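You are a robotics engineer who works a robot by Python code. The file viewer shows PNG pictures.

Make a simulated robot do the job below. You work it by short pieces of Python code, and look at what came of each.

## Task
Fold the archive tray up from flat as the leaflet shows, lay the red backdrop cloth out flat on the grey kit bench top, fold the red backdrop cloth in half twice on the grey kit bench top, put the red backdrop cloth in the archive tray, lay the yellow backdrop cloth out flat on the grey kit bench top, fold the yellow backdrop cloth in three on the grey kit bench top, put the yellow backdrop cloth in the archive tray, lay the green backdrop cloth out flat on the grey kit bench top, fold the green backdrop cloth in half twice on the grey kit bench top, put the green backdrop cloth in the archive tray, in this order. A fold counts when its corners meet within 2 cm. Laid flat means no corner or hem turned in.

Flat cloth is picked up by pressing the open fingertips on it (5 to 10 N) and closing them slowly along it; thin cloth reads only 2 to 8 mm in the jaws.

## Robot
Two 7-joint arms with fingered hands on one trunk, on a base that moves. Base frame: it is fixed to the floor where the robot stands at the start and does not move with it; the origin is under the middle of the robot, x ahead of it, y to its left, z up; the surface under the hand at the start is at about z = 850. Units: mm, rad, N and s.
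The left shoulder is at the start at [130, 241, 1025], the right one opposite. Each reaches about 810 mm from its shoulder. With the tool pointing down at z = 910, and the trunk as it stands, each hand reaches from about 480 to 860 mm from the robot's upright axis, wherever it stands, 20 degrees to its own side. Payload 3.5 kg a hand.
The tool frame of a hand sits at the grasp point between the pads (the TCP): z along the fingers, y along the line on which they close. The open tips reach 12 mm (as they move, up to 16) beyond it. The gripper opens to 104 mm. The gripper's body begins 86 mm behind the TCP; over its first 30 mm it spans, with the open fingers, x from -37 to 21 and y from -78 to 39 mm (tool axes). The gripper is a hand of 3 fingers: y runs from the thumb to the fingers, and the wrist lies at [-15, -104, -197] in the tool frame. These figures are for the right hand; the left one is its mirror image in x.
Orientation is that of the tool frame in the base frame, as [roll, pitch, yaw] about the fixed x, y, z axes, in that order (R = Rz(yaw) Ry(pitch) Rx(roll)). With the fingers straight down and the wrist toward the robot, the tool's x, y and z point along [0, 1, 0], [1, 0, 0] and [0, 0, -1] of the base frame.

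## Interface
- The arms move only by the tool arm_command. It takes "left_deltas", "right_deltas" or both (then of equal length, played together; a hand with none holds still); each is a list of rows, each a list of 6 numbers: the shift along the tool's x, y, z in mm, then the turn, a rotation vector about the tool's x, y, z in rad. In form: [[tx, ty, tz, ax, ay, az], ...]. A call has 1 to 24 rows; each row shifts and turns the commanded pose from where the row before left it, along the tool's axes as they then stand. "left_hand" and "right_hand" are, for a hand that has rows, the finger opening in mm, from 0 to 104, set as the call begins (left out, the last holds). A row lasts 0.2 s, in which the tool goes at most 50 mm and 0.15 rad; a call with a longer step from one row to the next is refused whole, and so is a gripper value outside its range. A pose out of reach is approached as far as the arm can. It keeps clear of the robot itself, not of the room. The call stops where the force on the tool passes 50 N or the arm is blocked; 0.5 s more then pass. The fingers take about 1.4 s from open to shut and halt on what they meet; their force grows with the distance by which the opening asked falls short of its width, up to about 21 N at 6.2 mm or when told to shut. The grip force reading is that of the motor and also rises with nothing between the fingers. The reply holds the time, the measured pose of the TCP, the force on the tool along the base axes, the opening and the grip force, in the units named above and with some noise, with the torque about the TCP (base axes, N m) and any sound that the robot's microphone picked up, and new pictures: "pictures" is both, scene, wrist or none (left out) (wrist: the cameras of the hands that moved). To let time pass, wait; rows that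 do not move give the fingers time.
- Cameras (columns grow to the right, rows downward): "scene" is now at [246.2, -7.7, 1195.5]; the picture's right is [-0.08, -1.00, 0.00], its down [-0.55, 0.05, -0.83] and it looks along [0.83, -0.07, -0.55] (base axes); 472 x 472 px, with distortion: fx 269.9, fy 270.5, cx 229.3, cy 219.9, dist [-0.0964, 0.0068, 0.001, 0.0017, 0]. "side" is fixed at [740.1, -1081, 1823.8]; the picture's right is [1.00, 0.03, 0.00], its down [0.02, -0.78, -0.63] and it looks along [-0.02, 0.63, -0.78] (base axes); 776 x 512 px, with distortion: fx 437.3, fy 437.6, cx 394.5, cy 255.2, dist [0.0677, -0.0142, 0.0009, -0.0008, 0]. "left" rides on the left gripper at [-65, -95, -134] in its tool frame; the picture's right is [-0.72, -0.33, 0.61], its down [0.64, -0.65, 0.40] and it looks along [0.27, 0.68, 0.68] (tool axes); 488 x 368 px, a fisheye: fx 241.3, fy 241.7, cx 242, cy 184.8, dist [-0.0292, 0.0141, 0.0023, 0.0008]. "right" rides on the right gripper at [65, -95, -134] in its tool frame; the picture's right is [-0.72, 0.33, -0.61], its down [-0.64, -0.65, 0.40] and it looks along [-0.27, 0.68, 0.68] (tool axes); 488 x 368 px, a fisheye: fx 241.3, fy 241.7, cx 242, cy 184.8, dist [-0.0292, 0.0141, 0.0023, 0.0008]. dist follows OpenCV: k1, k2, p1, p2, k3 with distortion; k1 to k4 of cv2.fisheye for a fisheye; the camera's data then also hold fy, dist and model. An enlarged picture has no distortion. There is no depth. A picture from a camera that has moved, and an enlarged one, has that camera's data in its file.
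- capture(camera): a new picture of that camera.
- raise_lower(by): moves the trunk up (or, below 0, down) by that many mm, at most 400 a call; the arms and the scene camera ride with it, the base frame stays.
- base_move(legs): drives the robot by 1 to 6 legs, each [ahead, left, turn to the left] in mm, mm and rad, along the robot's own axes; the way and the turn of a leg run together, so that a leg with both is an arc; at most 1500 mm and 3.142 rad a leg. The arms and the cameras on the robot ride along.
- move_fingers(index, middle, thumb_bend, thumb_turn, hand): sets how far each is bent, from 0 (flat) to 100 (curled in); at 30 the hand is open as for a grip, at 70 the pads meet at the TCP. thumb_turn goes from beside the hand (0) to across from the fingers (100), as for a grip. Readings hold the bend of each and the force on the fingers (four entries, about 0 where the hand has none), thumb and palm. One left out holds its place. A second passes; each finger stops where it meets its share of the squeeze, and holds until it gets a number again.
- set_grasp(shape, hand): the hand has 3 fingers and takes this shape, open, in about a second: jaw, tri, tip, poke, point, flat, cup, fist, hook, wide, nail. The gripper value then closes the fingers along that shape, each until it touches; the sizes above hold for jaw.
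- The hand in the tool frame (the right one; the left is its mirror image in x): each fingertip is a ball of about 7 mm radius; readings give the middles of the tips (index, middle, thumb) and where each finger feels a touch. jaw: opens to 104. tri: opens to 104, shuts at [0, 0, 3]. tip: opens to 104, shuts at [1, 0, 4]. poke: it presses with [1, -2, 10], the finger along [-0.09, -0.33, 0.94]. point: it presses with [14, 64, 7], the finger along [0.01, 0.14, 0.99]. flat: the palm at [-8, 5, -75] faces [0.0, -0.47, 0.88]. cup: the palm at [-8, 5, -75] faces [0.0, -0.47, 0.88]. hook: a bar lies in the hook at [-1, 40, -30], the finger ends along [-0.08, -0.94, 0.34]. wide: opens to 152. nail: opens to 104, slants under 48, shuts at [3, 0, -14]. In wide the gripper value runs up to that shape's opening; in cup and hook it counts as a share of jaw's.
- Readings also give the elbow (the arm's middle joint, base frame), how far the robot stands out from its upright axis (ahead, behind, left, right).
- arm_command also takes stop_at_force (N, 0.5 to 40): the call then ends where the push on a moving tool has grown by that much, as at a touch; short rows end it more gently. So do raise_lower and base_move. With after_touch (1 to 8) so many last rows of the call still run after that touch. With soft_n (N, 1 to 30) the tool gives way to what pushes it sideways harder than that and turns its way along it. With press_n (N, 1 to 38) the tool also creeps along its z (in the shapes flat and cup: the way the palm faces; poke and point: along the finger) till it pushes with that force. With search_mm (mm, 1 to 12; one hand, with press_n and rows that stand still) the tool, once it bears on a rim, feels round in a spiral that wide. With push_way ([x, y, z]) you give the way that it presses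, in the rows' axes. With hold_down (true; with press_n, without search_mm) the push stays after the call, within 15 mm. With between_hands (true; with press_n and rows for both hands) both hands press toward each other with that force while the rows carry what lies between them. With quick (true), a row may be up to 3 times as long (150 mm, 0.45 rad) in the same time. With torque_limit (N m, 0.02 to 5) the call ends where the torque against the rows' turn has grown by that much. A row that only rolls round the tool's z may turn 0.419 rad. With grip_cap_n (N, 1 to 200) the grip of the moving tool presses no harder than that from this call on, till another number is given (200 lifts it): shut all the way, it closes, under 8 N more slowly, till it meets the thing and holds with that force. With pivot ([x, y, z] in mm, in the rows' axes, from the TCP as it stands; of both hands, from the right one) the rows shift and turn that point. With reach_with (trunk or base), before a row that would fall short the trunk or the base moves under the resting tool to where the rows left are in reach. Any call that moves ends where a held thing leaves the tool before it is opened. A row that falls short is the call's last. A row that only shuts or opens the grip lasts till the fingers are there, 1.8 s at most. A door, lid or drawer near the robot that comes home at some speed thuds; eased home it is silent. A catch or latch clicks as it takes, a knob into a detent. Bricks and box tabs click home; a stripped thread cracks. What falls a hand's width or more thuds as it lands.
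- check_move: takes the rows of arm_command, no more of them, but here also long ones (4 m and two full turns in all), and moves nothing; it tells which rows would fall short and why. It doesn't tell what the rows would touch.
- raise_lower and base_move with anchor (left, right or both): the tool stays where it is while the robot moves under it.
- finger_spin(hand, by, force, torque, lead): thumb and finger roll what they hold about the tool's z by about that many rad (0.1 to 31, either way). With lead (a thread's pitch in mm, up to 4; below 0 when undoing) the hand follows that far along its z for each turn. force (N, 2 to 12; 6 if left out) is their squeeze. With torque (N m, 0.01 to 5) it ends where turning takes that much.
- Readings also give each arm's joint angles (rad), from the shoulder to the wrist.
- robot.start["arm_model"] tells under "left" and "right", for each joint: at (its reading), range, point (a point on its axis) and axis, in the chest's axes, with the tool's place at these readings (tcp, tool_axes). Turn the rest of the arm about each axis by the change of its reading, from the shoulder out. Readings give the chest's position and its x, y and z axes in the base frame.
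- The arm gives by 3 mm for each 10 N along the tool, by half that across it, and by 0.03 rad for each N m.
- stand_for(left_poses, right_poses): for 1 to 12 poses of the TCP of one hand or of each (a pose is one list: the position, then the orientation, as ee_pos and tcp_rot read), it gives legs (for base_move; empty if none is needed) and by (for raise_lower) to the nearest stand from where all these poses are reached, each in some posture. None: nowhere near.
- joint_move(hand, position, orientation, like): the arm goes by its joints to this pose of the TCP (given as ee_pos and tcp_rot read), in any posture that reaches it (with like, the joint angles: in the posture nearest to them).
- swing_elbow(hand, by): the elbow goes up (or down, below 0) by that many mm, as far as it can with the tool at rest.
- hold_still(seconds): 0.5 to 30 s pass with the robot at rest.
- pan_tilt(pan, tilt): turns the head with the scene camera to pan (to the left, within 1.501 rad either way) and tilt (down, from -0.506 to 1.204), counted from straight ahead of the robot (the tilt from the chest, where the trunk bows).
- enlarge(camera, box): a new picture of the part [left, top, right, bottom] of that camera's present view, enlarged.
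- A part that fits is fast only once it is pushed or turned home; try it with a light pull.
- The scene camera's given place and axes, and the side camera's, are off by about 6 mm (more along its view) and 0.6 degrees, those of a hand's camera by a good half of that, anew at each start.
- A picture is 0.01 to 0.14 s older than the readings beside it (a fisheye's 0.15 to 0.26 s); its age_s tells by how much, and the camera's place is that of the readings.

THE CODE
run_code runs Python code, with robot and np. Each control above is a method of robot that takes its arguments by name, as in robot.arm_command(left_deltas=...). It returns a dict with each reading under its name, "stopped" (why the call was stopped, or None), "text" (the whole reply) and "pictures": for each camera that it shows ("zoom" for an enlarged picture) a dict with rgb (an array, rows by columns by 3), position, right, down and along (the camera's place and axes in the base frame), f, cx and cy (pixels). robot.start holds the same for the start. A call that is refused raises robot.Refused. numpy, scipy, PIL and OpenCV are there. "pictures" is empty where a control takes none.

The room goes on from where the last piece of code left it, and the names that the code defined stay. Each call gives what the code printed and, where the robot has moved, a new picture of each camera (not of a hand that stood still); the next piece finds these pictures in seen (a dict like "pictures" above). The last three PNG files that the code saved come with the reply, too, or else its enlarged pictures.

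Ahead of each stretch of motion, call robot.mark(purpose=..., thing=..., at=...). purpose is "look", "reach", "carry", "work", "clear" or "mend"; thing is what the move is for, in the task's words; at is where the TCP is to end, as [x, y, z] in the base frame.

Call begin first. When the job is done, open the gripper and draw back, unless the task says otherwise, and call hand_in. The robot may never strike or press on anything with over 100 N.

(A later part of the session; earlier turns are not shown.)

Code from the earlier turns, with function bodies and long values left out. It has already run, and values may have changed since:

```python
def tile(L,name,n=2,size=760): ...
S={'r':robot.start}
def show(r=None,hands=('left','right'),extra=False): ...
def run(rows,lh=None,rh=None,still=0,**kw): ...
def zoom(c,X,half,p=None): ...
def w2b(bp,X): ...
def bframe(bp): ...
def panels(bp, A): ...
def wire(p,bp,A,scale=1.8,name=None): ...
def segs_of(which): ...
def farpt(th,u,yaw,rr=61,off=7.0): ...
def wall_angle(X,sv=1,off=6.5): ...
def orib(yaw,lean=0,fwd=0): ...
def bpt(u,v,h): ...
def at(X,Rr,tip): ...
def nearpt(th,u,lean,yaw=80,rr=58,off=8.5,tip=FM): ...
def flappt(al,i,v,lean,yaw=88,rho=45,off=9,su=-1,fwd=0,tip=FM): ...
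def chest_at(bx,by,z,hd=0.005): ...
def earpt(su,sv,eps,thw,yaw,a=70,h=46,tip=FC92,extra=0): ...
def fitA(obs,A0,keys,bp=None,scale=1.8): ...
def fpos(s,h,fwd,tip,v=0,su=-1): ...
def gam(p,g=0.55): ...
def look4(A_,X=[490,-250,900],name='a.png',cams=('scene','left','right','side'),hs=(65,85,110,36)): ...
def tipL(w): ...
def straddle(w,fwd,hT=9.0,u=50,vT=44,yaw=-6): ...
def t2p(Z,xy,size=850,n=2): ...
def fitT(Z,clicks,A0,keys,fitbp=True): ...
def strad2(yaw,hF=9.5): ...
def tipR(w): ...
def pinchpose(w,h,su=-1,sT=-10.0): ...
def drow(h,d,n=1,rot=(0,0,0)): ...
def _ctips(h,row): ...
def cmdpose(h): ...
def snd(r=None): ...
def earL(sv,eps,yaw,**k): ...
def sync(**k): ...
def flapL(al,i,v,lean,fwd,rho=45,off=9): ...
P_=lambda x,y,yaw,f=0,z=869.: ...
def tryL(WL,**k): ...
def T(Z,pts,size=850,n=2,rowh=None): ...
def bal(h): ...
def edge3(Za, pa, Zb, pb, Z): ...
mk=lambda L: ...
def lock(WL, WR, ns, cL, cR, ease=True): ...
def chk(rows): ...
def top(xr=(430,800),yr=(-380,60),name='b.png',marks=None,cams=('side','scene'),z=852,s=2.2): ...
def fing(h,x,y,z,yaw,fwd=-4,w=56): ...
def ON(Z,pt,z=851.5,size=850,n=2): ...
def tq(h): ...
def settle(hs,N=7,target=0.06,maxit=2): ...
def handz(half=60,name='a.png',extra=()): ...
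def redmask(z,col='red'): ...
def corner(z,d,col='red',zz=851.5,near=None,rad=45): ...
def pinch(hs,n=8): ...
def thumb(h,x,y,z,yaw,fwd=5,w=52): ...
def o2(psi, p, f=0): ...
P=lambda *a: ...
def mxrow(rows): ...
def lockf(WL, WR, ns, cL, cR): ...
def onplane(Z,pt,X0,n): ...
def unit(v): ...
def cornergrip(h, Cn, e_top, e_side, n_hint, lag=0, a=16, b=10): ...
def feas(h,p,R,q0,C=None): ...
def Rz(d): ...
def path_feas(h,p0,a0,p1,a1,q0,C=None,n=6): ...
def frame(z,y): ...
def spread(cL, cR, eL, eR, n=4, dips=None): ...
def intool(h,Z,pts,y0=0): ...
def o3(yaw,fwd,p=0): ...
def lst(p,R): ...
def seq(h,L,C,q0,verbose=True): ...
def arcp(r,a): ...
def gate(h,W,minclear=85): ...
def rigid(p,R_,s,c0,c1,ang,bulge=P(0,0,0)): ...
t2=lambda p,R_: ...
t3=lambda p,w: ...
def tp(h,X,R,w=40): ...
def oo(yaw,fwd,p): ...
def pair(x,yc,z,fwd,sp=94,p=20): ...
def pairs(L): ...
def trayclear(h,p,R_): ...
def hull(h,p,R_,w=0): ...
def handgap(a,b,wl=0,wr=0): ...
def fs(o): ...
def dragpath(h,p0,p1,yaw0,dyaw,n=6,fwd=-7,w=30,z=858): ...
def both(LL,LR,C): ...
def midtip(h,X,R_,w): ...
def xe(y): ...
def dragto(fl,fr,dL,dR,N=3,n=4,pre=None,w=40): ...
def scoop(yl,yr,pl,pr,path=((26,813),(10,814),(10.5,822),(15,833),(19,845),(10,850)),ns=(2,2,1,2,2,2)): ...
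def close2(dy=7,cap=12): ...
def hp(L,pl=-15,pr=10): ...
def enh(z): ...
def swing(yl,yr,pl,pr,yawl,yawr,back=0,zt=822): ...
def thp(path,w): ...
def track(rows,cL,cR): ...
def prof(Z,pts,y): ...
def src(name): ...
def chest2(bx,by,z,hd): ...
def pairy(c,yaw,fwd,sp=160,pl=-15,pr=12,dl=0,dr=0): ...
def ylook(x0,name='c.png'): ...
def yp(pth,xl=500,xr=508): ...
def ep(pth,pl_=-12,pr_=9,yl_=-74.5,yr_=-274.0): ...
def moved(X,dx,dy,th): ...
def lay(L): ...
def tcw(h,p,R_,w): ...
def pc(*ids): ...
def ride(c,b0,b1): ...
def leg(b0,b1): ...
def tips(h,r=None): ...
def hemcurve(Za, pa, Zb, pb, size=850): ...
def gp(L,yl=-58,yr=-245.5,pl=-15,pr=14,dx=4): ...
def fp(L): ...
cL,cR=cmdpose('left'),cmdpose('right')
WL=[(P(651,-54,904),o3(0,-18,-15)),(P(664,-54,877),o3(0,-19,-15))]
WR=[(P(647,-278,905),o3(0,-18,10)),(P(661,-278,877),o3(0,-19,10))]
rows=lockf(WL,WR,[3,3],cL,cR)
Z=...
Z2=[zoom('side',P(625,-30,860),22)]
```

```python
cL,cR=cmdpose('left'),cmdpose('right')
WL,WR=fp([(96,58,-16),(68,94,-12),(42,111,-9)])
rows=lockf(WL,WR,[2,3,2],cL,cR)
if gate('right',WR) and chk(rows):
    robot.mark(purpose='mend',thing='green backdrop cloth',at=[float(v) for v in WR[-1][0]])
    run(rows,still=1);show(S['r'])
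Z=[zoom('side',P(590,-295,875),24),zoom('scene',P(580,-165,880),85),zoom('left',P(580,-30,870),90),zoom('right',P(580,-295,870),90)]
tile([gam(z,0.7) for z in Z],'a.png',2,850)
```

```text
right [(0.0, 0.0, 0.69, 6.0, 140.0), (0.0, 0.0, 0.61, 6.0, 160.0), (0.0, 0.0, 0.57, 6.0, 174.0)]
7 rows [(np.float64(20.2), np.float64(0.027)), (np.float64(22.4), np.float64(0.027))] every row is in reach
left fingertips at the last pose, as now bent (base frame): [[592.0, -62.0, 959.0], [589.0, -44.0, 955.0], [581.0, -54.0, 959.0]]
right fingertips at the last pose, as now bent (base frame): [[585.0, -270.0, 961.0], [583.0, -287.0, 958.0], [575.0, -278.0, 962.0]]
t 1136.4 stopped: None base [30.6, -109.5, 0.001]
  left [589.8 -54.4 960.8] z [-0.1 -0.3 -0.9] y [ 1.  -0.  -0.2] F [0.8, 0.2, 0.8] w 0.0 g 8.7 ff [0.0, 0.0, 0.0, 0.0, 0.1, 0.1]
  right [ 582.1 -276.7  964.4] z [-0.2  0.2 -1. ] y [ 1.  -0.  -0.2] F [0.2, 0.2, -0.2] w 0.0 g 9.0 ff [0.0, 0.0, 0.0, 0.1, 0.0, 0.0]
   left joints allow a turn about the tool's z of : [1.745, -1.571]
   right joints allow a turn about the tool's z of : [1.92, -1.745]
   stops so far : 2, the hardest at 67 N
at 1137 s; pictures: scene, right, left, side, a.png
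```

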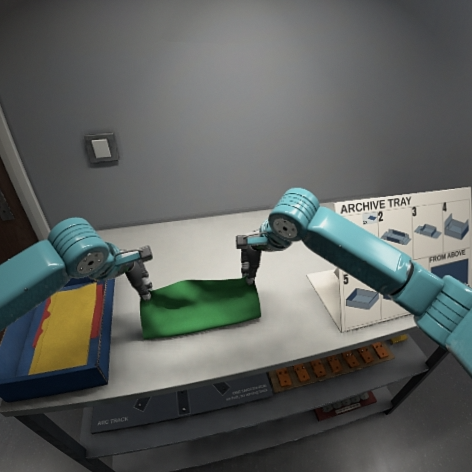

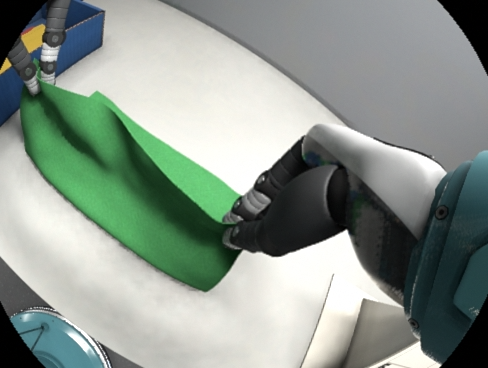

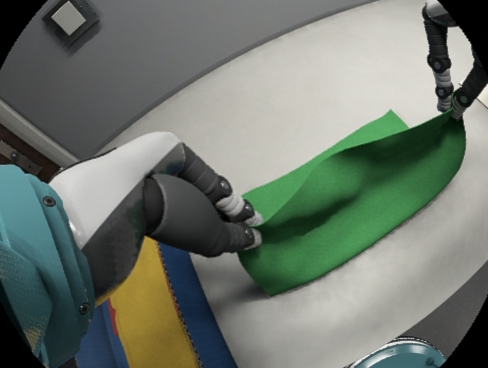

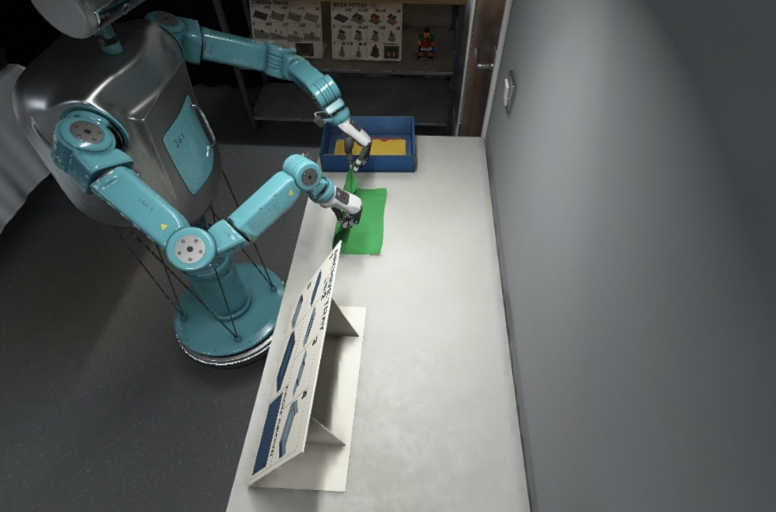

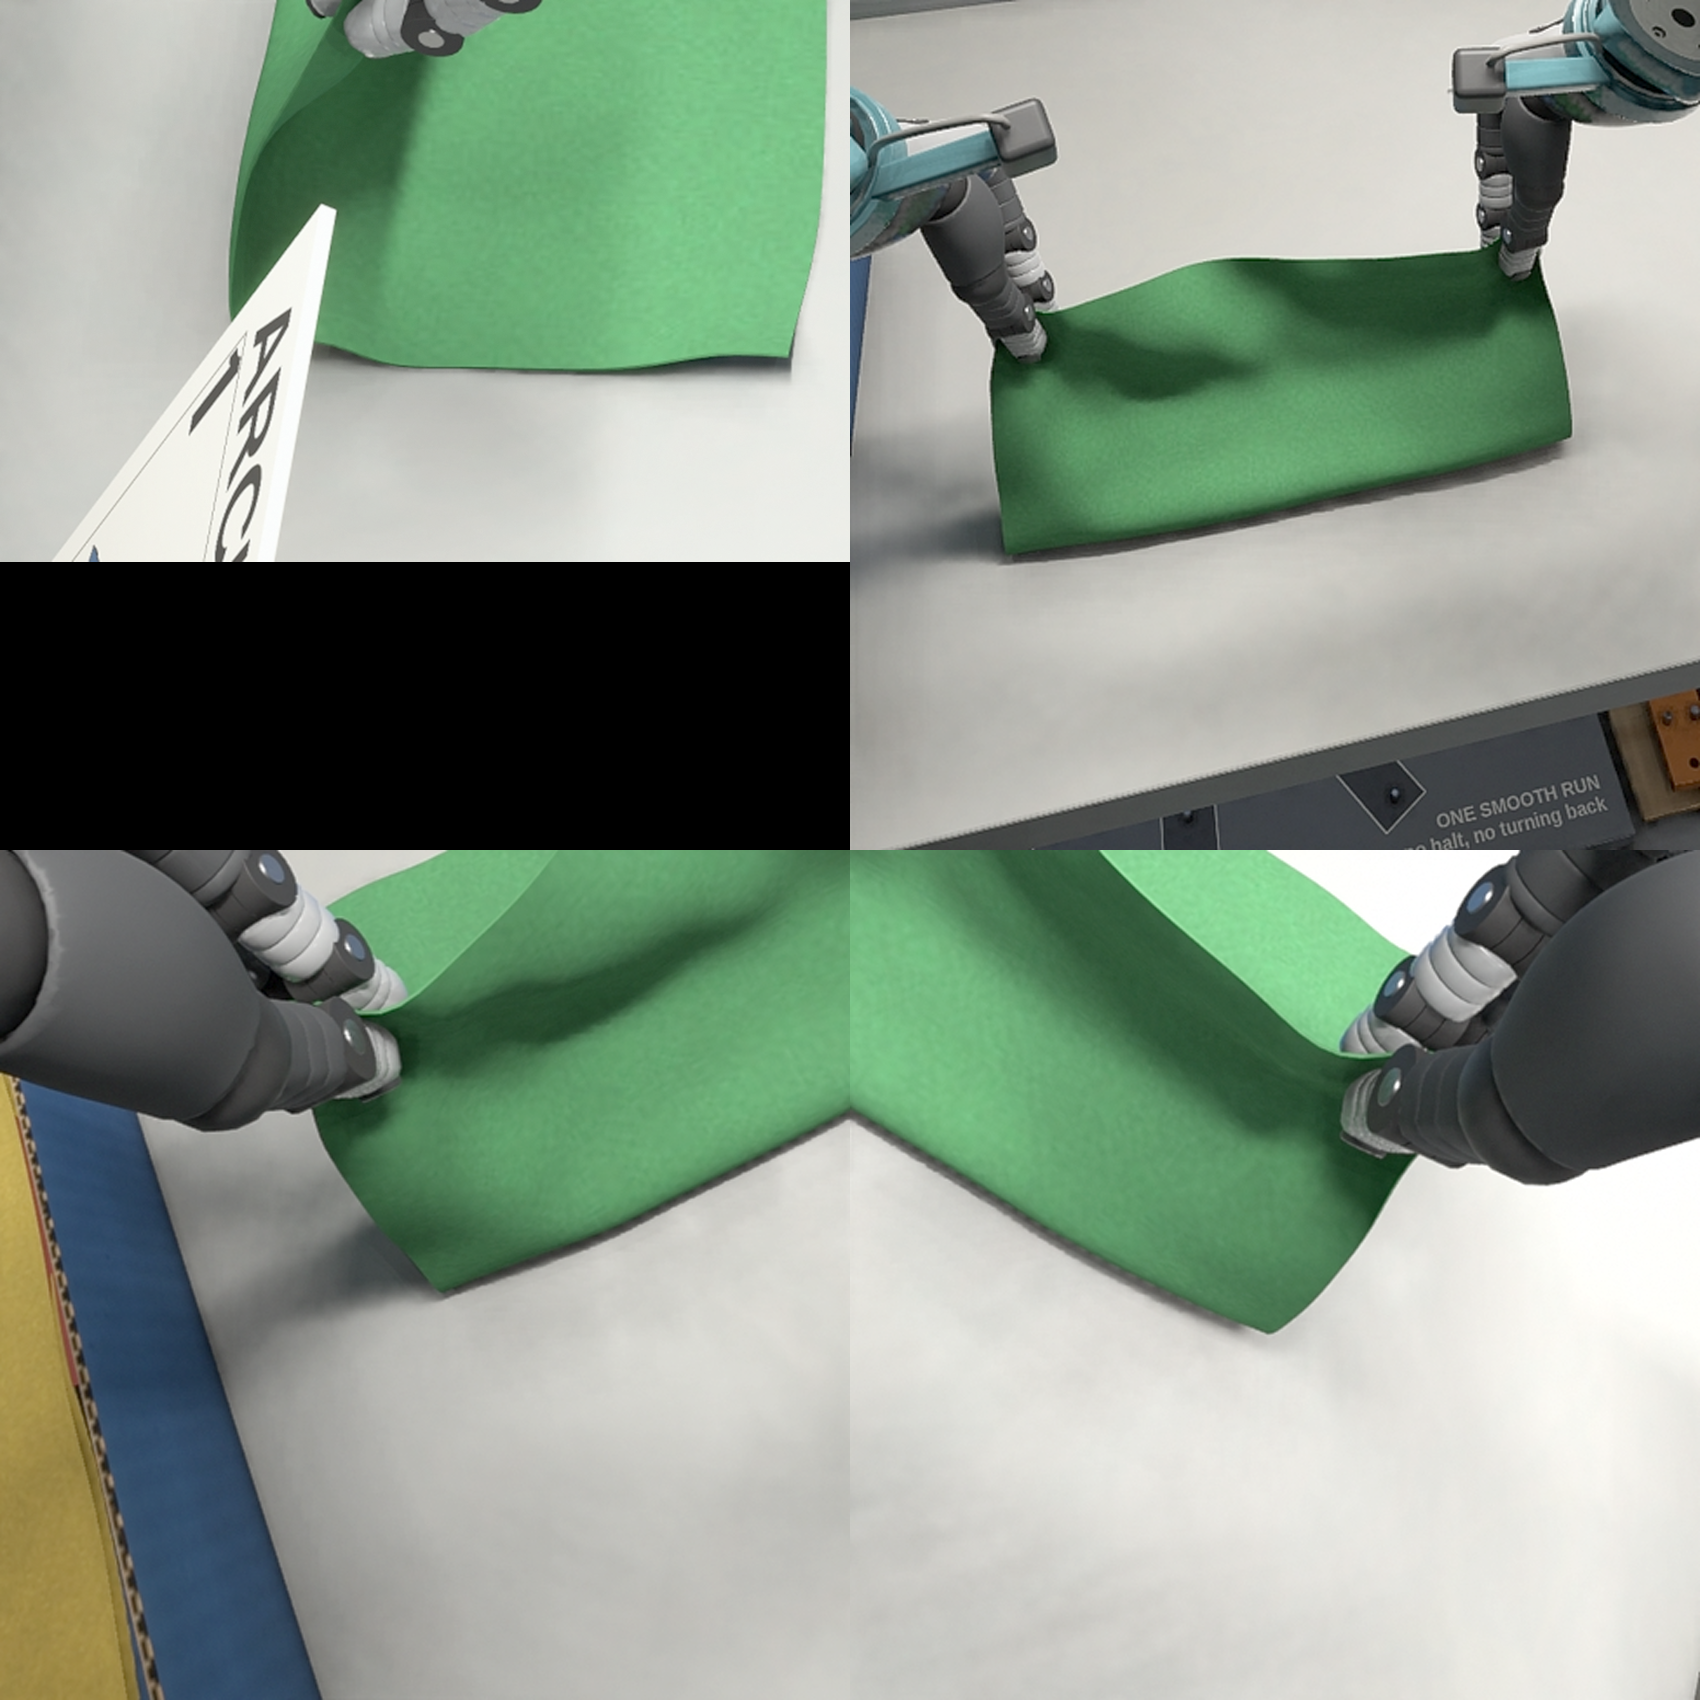

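```python
cL,cR=cmdpose('left'),cmdpose('right')
WL,WR=fp([(60,99,-12),(78,78,-15),(92,52,-18)])
rows=lockf(WL,WR,[2,3,3],cL,cR)
if gate('right',WR) and chk(rows):
    robot.mark(purpose='work',thing='green backdrop cloth',at=[643,-278,877])
    run(rows,still=1);show(S['r'])
Z=[zoom('side',P(605,-295,865),22),zoom('scene',P(590,-165,870),85),zoom('left',P(590,-30,865),100),zoom('right',P(590,-295,865),100)]
tile([gam(z,0.7) for z in Z],'a.png',2,850)
```

```text
right [(0.0, 0.0, 0.6, 6.0, 164.0), (0.0, 0.0, 0.64, 6.0, 149.0), (0.0, 0.0, 0.69, 6.0, 138.0)]
8 rows [(np.float64(11.4), np.float64(0.028)), (np.float64(11.6), np.float64(0.028))] every row is in reach
left fingertips at the last pose, as now bent (base frame): [[641.0, -62.0, 900.0], [638.0, -45.0, 896.0], [631.0, -54.0, 901.0]]
right fingertips at the last pose, as now bent (base frame): [[635.0, -272.0, 902.0], [632.0, -287.0, 899.0], [625.0, -279.0, 904.0]]
t 1139.3 stopped: None base [30.6, -109.5, 0.001]
  left [639.6 -53.  903.4] z [-0.3 -0.3 -0.9] y [ 0.9 -0.  -0.3] F [-0.2, 0.5, 0.4] w 0.0 g 9.0 ff [0.1, 0.0, 0.0, 0.0, 0.0, 0.1]
  right [ 632.2 -277.3  906.1] z [-0.3  0.2 -0.9] y [ 0.9  0.  -0.3] F [0.6, 0.9, 0.1] w 0.0 g 8.7 ff [0.1, 0.1, 0.1, 0.0, 0.0, 0.1]
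   left joints allow a turn about the tool's z of : [0.873, -0.698]
   right joints allow a turn about the tool's z of : [1.047, -0.873]
   stops so far : 2, the hardest at 67 N
at 1140 s; pictures: scene, right, left, side, a.png
```

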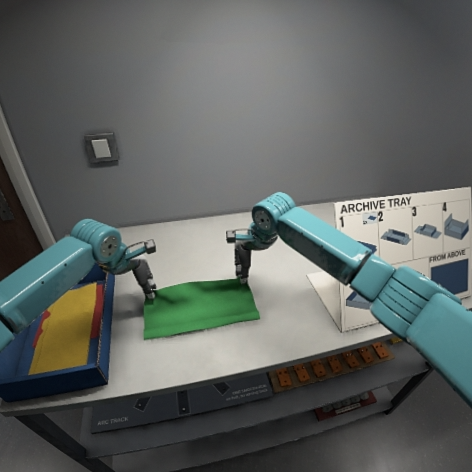

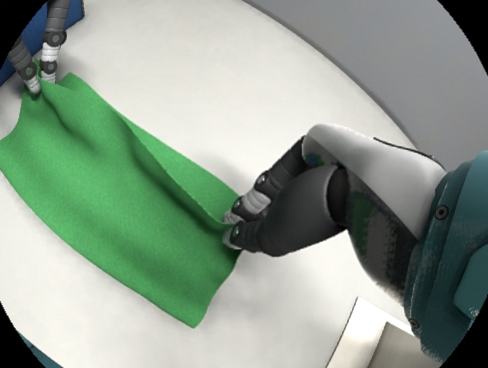

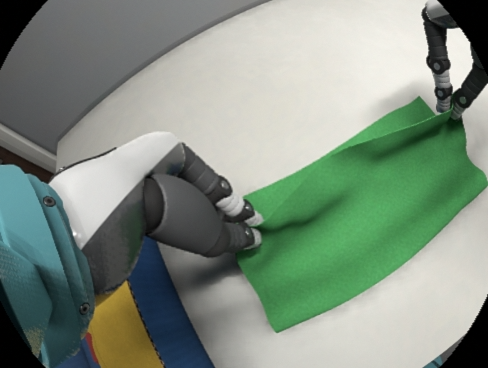

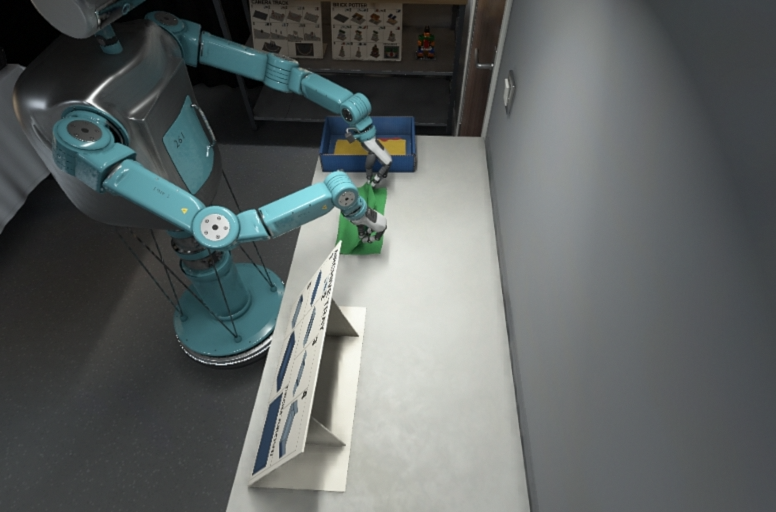

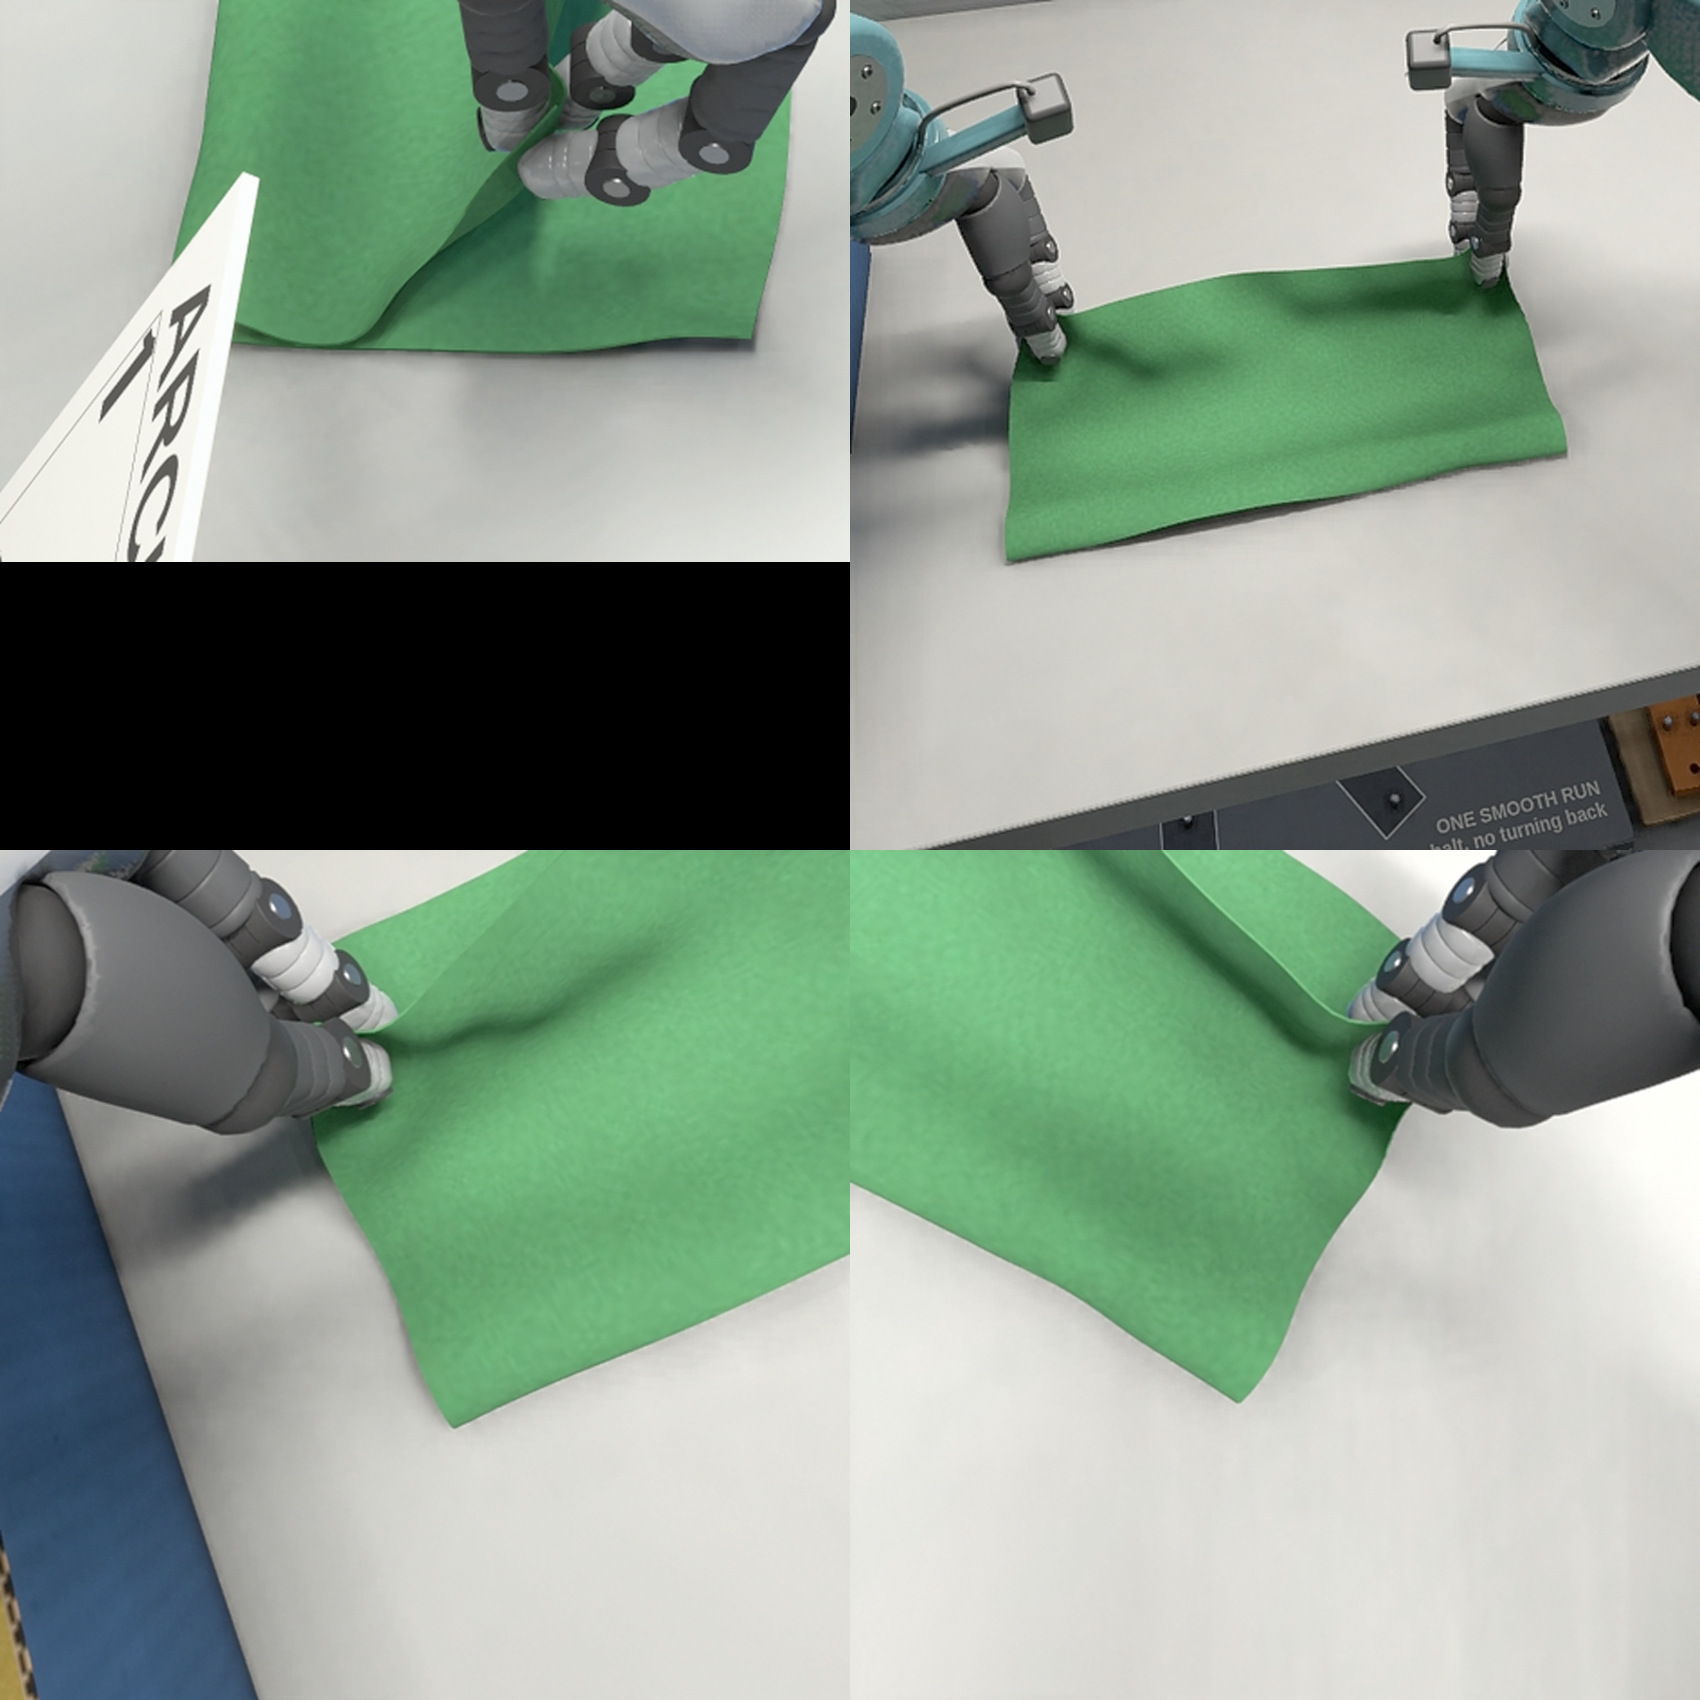

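```python
K=T(Z,[(1566,452),(1241,1402)]);K=T(Z,[(1007,558),(454,1428)])
prof(Z,[(751,338)],-300.5)
prof(Z,[(237,322),(270,337),(320,345),(355,342),(372,328),(400,288),(440,250),(475,205),(520,150),(558,105)],-299)
Z2=[zoom('left',P(550,-298,858),16),zoom('right',P(555,-25,858),16),zoom('scene',P(550,-290,858),14),zoom('scene',P(555,-35,858),14)]
tile([gam(z,0.7) for z in Z2],'c.png',2,850)
```

```text
[ 542.6 -300.3  852.3] [1. 1.] [[543.3, -299.7], [542.3, -301.8]]
[551.1 -25.3 854.7] [1.1 1.1] [[553.3, -25.7], [550.5, -23.1]]
[[676.3, -300.5, 855.7]] 0.0
[[560.9, -299.0, 855.8], [567.9, -299.0, 850.7], [578.9, -299.0, 848.2], [586.9, -299.0, 849.5], [591.2, -299.0, 854.7], [598.6, -299.0, 869.1], [608.4, -299.0, 882.6], [617.2, -299.0, 898.2], [628.1, -299.0, 916.9], [637.1, -299.0, 931.8]] 124.6
at 1140 s; pictures: c.png
```

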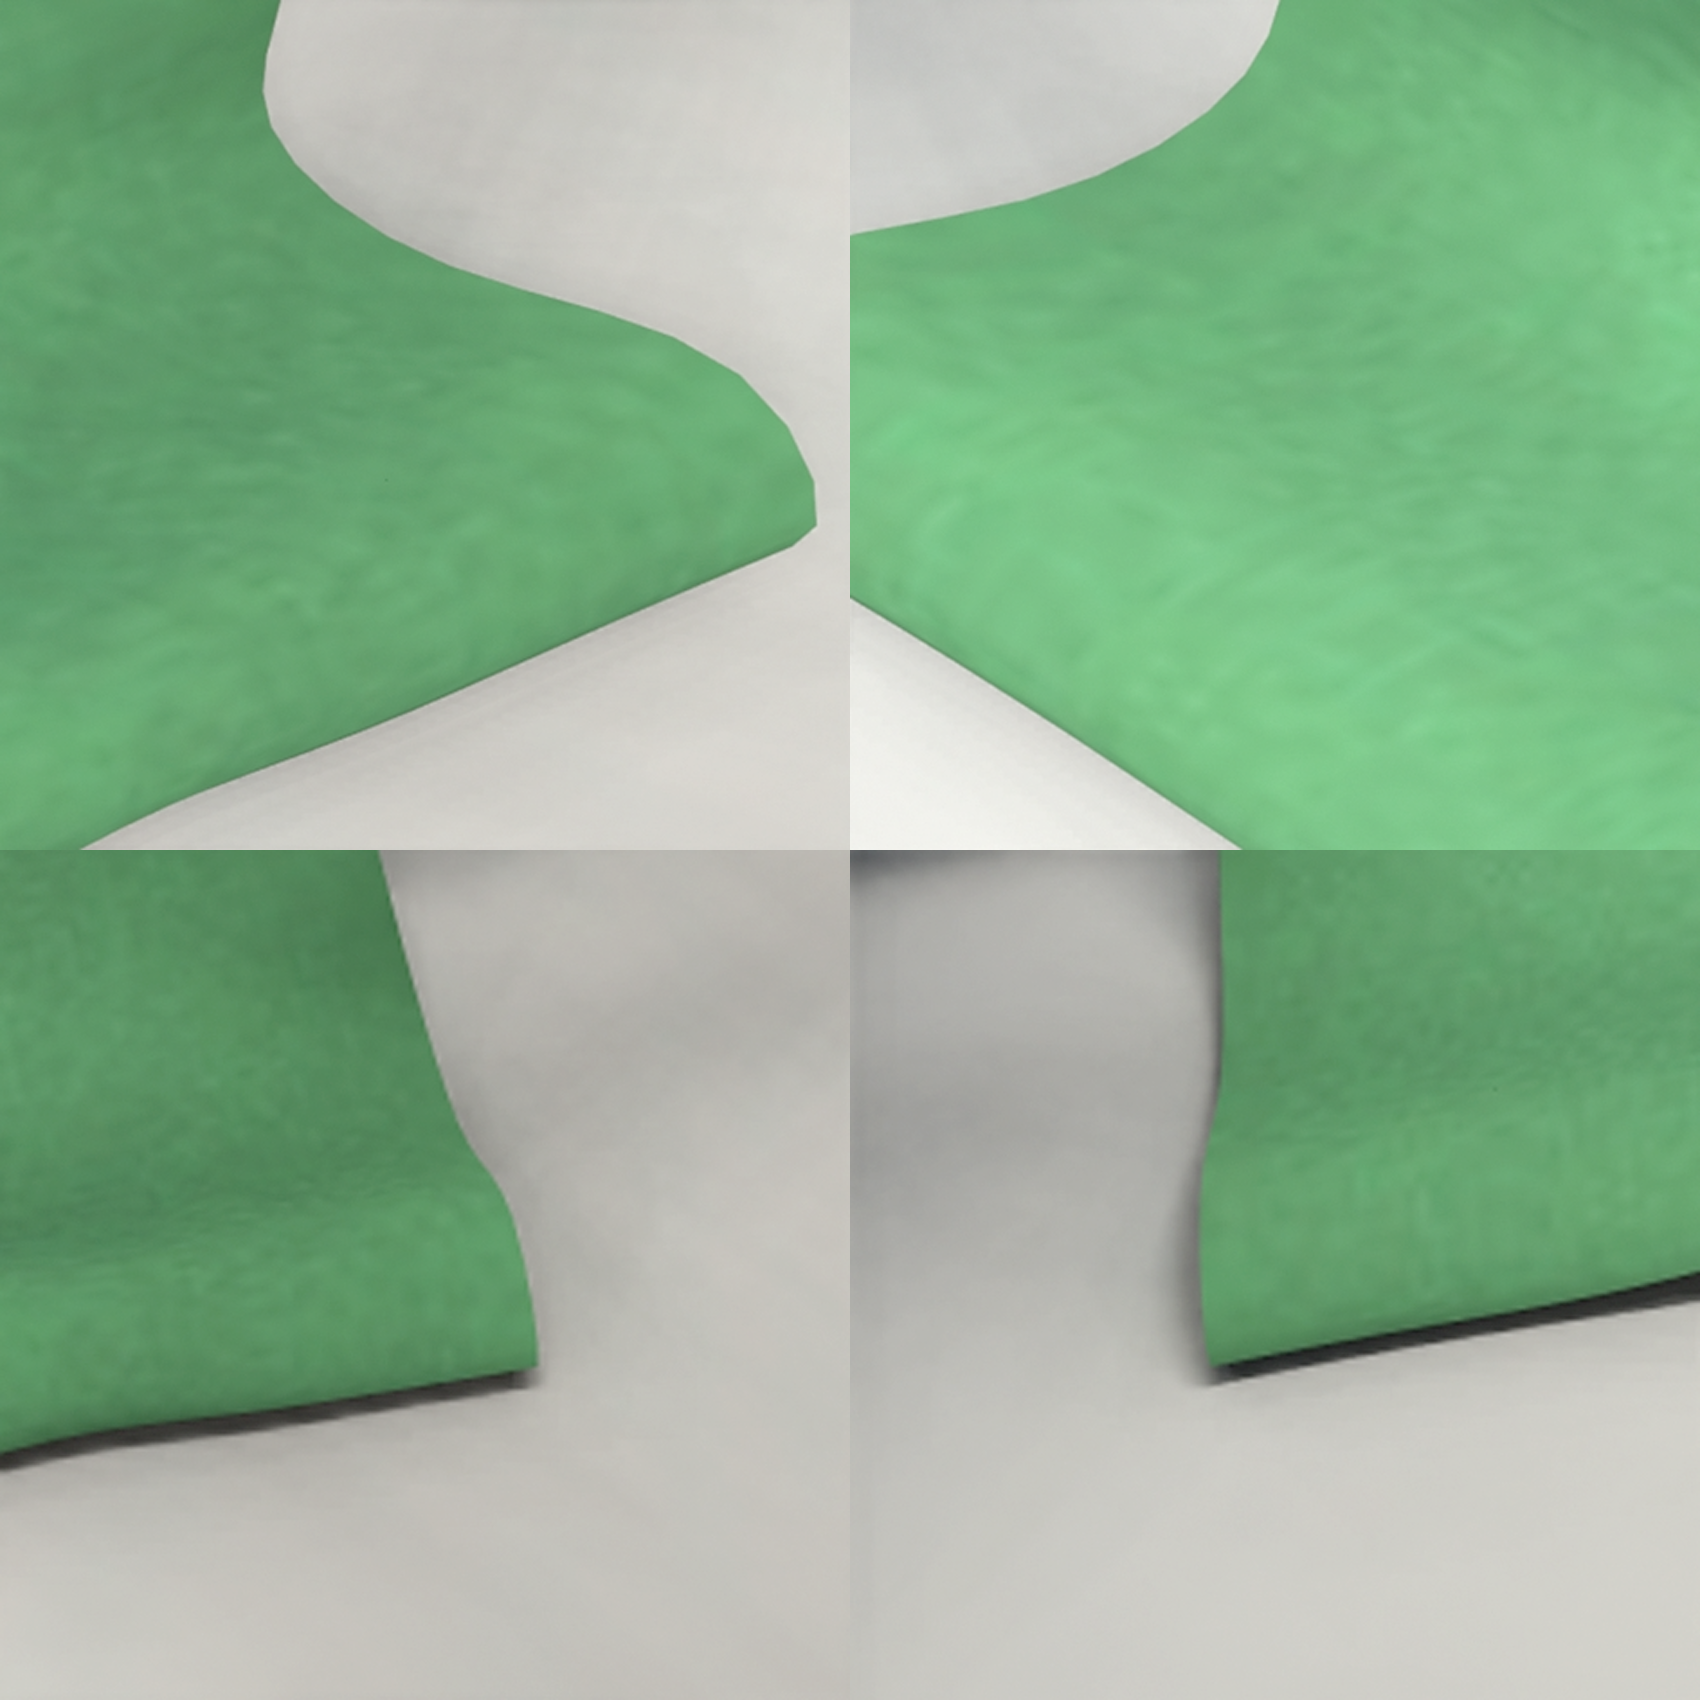

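```python
cL,cR=cmdpose('left'),cmdpose('right')
WL=[(P(641,-54,888),o3(0,-19,-15)),(P(645,-54,875),o3(0,-19,-15))];WR=[(P(637,-278,889),o3(0,-19,10)),(P(642,-278,875),o3(0,-19,10))]
rows=lockf(WL,WR,[2,2],cL,cR)
if gate('right',WR) and chk(rows):
    run(rows,still=1);show(S['r'])
Z=[zoom('side',P(605,-295,860),22),zoom('scene',P(600,-165,860),85),zoom('left',P(600,-30,860),110),zoom('right',P(600,-295,860),110)]
tile([gam(z,0.7) for z in Z],'a.png',2,850)
Z2=[zoom('side',P(625,-30,860),22)];tile([gam(Z2[0],0.7)],'c.png',1,850)
```

```text
right [(0.0, 0.0, 0.72, 6.0, 135.0), (0.0, 0.0, 0.72, 2.0, 133.0)]
4 rows [(np.float64(7.8), np.float64(0.012)), (np.float64(8.7), np.float64(0.012))] every row is in reach
left fingertips at the last pose, as now bent (base frame): [[647.0, -62.0, 872.0], [644.0, -45.0, 868.0], [637.0, -54.0, 873.0]]
right fingertips at the last pose, as now bent (base frame): [[643.0, -271.0, 871.0], [640.0, -287.0, 868.0], [633.0, -279.0, 873.0]]
t 1140.8 stopped: None base [30.6, -109.5, 0.001]
  left [645.6 -55.  872.4] z [-0.3 -0.3 -0.9] y [ 0.9 -0.  -0.3] F [0.0, -0.1, -0.2] w 0.0 g 8.8 ff [0.0, 0.0, 0.0, 0.0, 0.0, 0.0]
  right [ 640.7 -277.   875.6] z [-0.3  0.2 -0.9] y [ 0.9  0.  -0.3] F [0.6, -0.4, -0.7] w 0.0 g 9.4 ff [0.0, 0.0, 0.1, 0.1, 0.0, 0.0]
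   left joints allow a turn about the tool's z of : [0.524, -0.524]
   right joints allow a turn about the tool's z of : [0.873, -0.698]
   stops so far : 2, the hardest at 67 N
at 1141 s; pictures: scene, right, left, side, a.png, c.png
```

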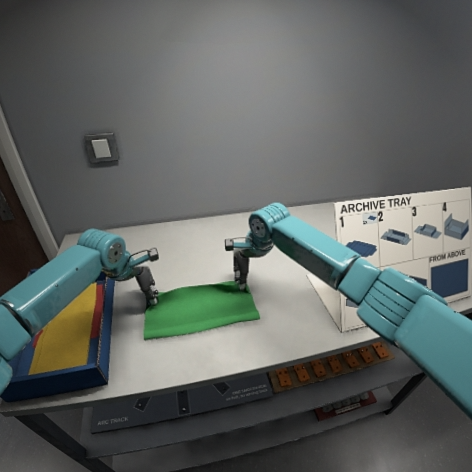

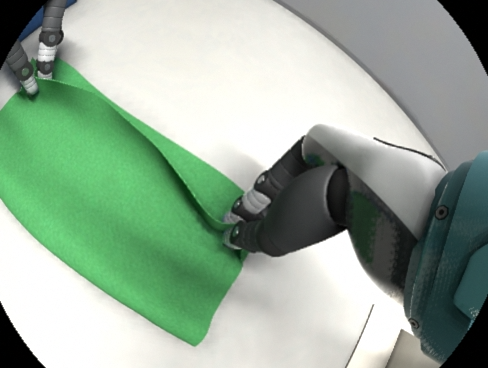

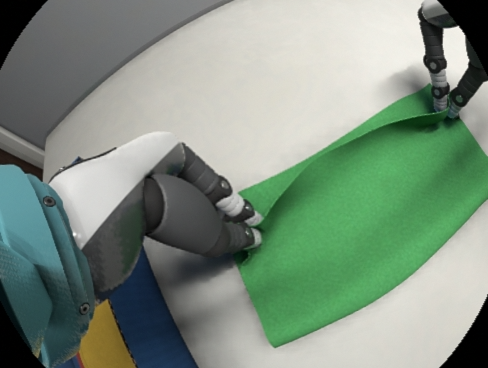

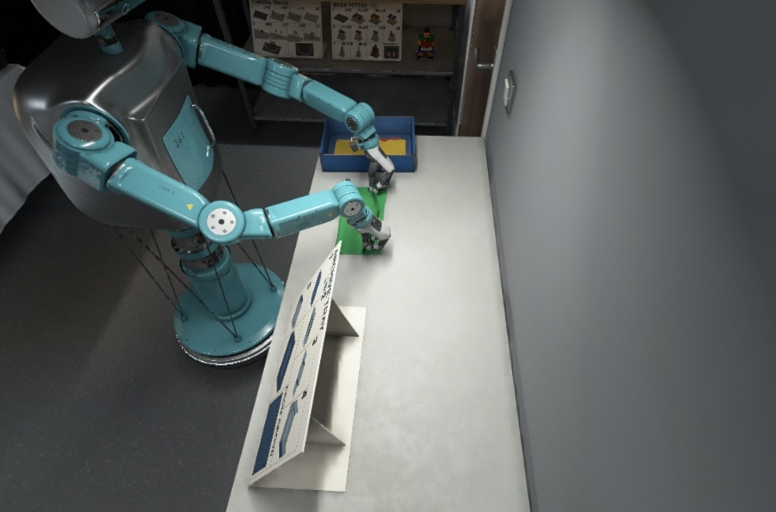

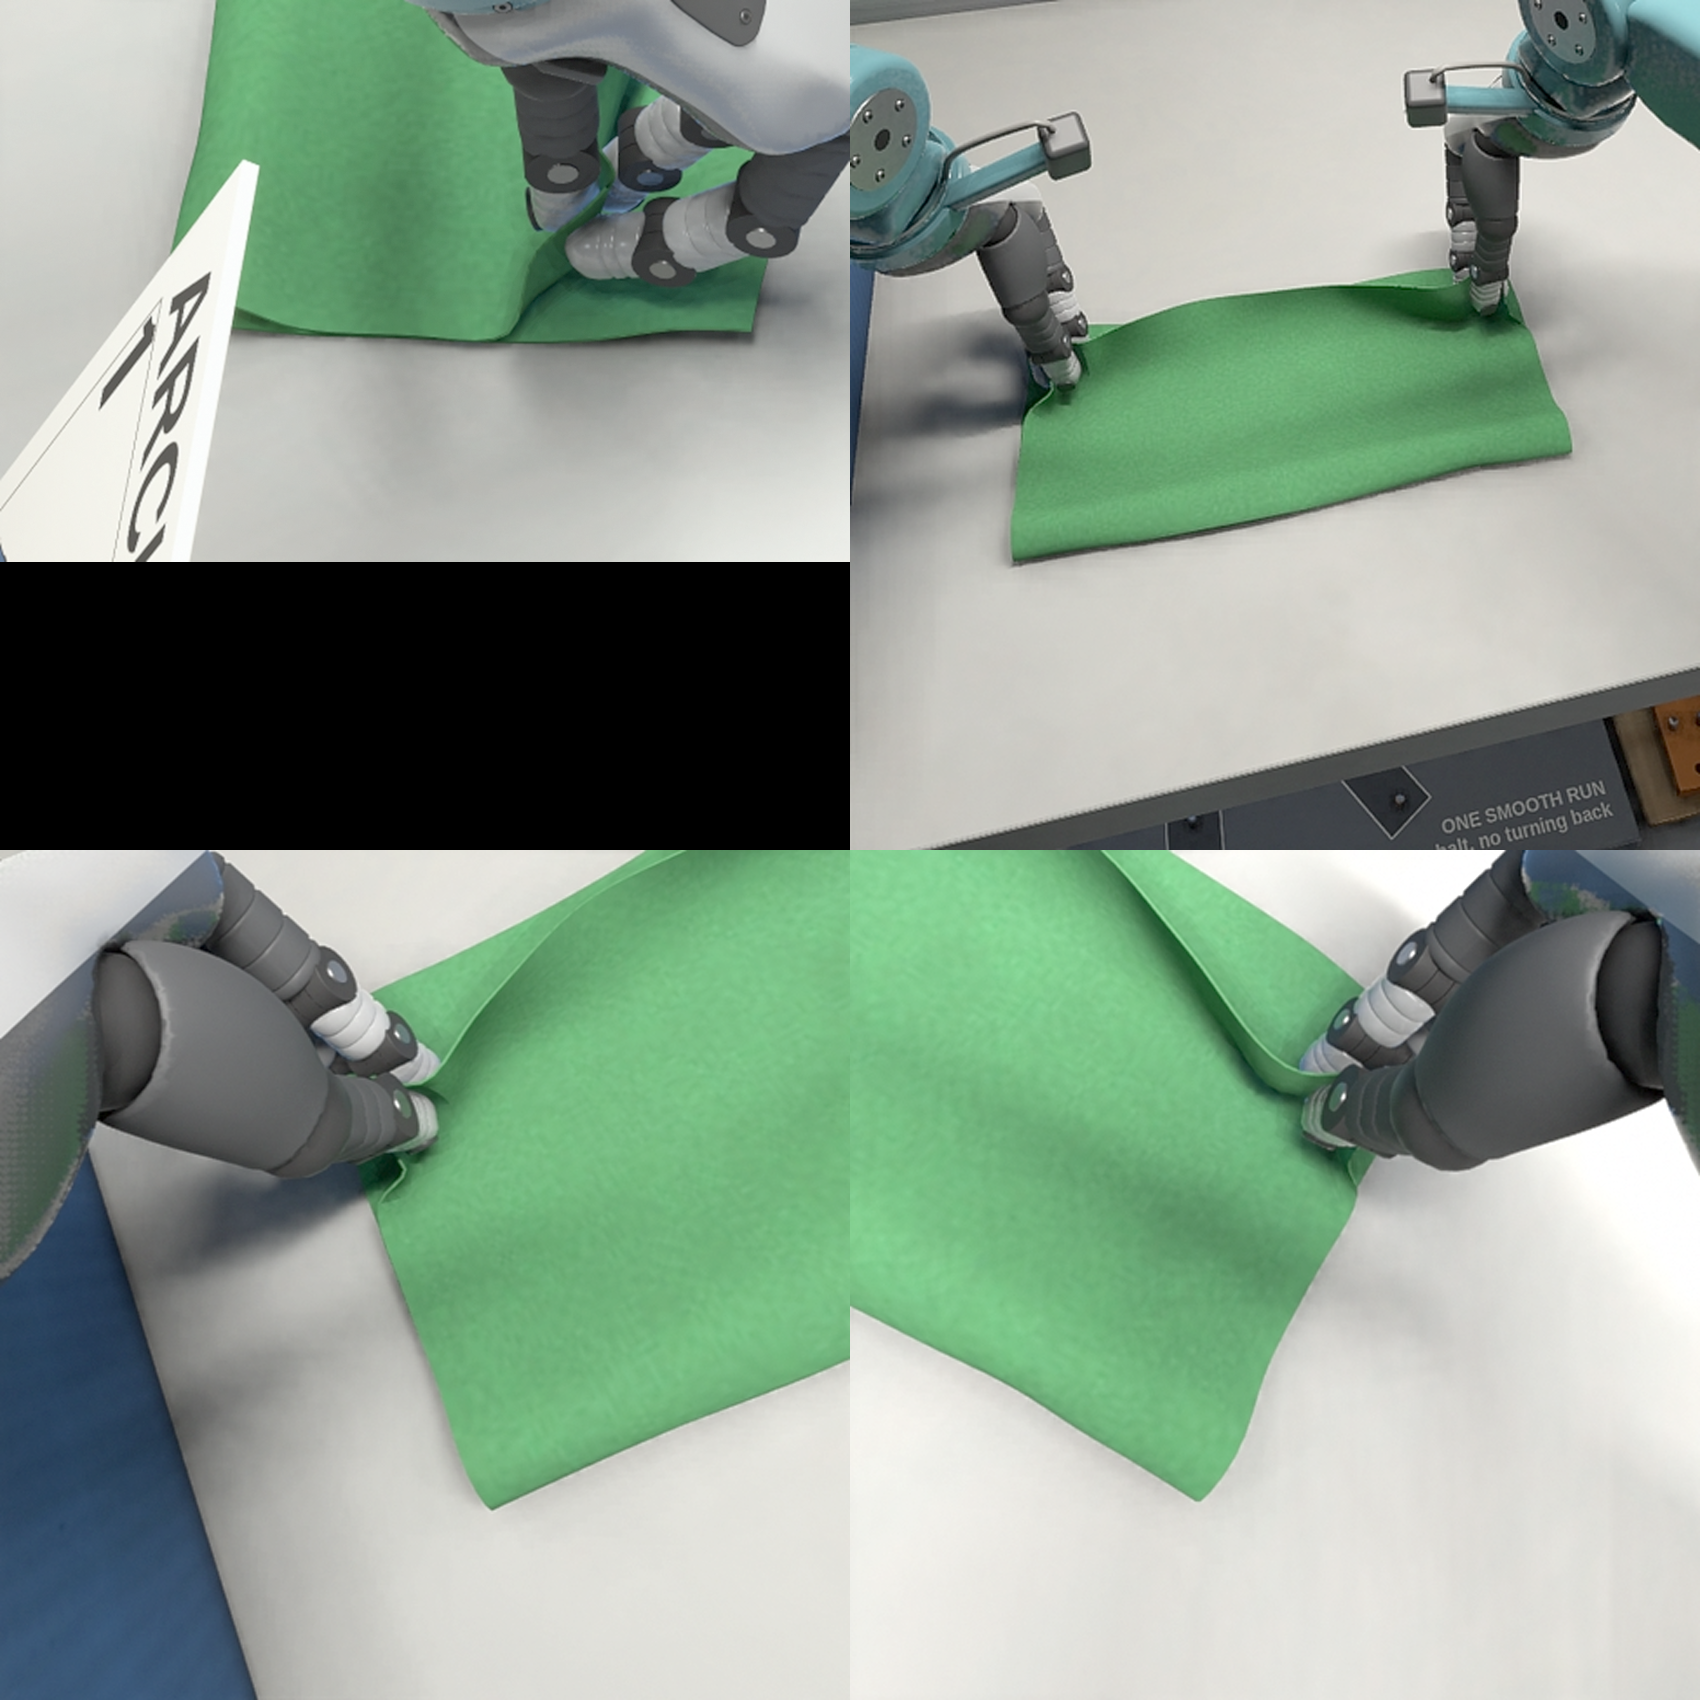

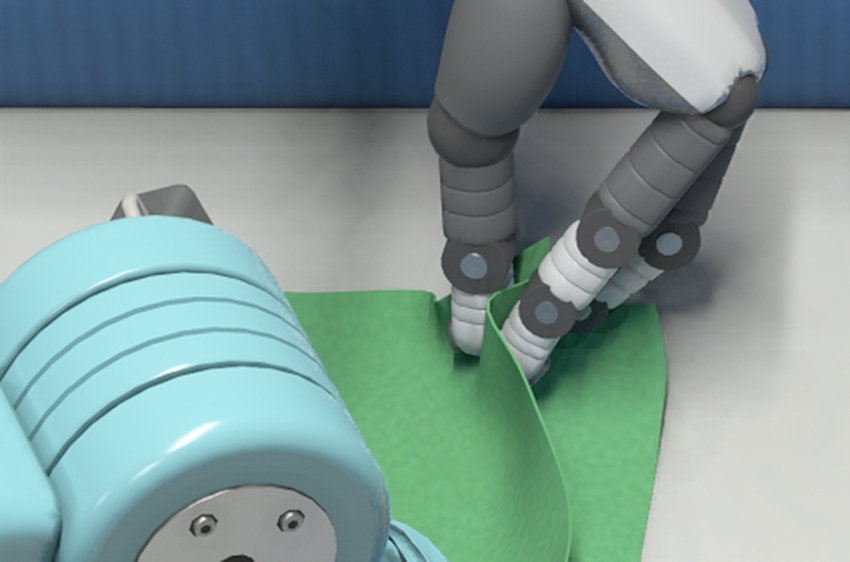

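```python
cL,cR=cmdpose('left'),cmdpose('right')
WL=[(P(662,-54,883),o3(0,-17,-15)),(P(678,-54,893),o3(0,-11,-15)),(P(676,-54,918),o3(0,-6,-14))]
WR=[(P(659,-278,883),o3(0,-17,10)),(P(676,-278,893),o3(0,-11,10)),(P(672,-276,918),o3(0,-6,9))]
rows=lockf(WL,WR,[4,2,2],cL,cR)
gate('left',WL)
if gate('right',WR) and chk(rows):
    robot.mark(purpose='clear',thing='green backdrop cloth',at=[672,-276,918])
    run(rows,48,48,still=2);show(S['r'])
Z=[zoom('side',P(615,-295,860),22),zoom('scene',P(610,-165,860),85),zoom('left',P(670,-60,855),80),zoom('right',P(670,-280,855),80)]
tile([gam(z,0.7) for z in Z],'a.png',2,850)
Z2=[zoom('side',P(680,-35,855),10),zoom('scene',P(680,-35,855),16),zoom('right',P(680,-35,855),18),zoom('left',P(678,-298,855),18)];tile([gam(z,0.7) for z in Z2],'c.png',2,850)
```

```text
left [(0.0, 0.0, 0.49, 2.0, 451.0), (0.0, 0.0, 0.53, 2.0, 454.0), (0.0, 0.0, 0.62, 2.0, 449.0)]
right [(0.0, 0.0, 0.68, 2.0, 134.0), (0.0, 0.0, 0.71, 2.0, 134.0), (0.0, 0.0, 0.78, 2.0, 143.0)]
8 rows [(np.float64(14.9), np.float64(0.06)), (np.float64(15.2), np.float64(0.06))] every row is in reach
left fingertips at the last pose, as now bent (base frame): [[679.0, -62.0, 916.0], [677.0, -44.0, 911.0], [669.0, -54.0, 915.0]]
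right fingertips at the last pose, as now bent (base frame): [[674.0, -269.0, 915.0], [671.0, -286.0, 912.0], [664.0, -277.0, 915.0]]
t 1143.1 stopped: None base [30.6, -109.5, 0.001]
  left [676.4 -54.4 918.1] z [-0.1 -0.2 -1. ] y [ 1.   0.  -0.1] F [0.3, -0.5, 0.6] w 48.3 g 0.1 ff [0.0, 0.1, 0.1, 0.0, 0.0, 0.0]
  right [ 670.6 -275.8  918. ] z [-0.1  0.2 -1. ] y [ 1.  -0.  -0.1] F [-0.7, 0.6, 0.1] w 47.9 g 0.1 ff [0.0, 0.0, 0.0, 0.1, 0.0, 0.0]
   left_mean force : [-0.2, 0.13, -0.18]
   right_mean force : [-0.23, -0.07, 0.11]
   left joints allow a turn about the tool's z of : [0.873, -0.698]
   right joints allow a turn about the tool's z of : [1.047, -0.873]
   stops so far : 2, the hardest at 67 N
at 1143 s; pictures: scene, right, left, side, a.png, c.png
```

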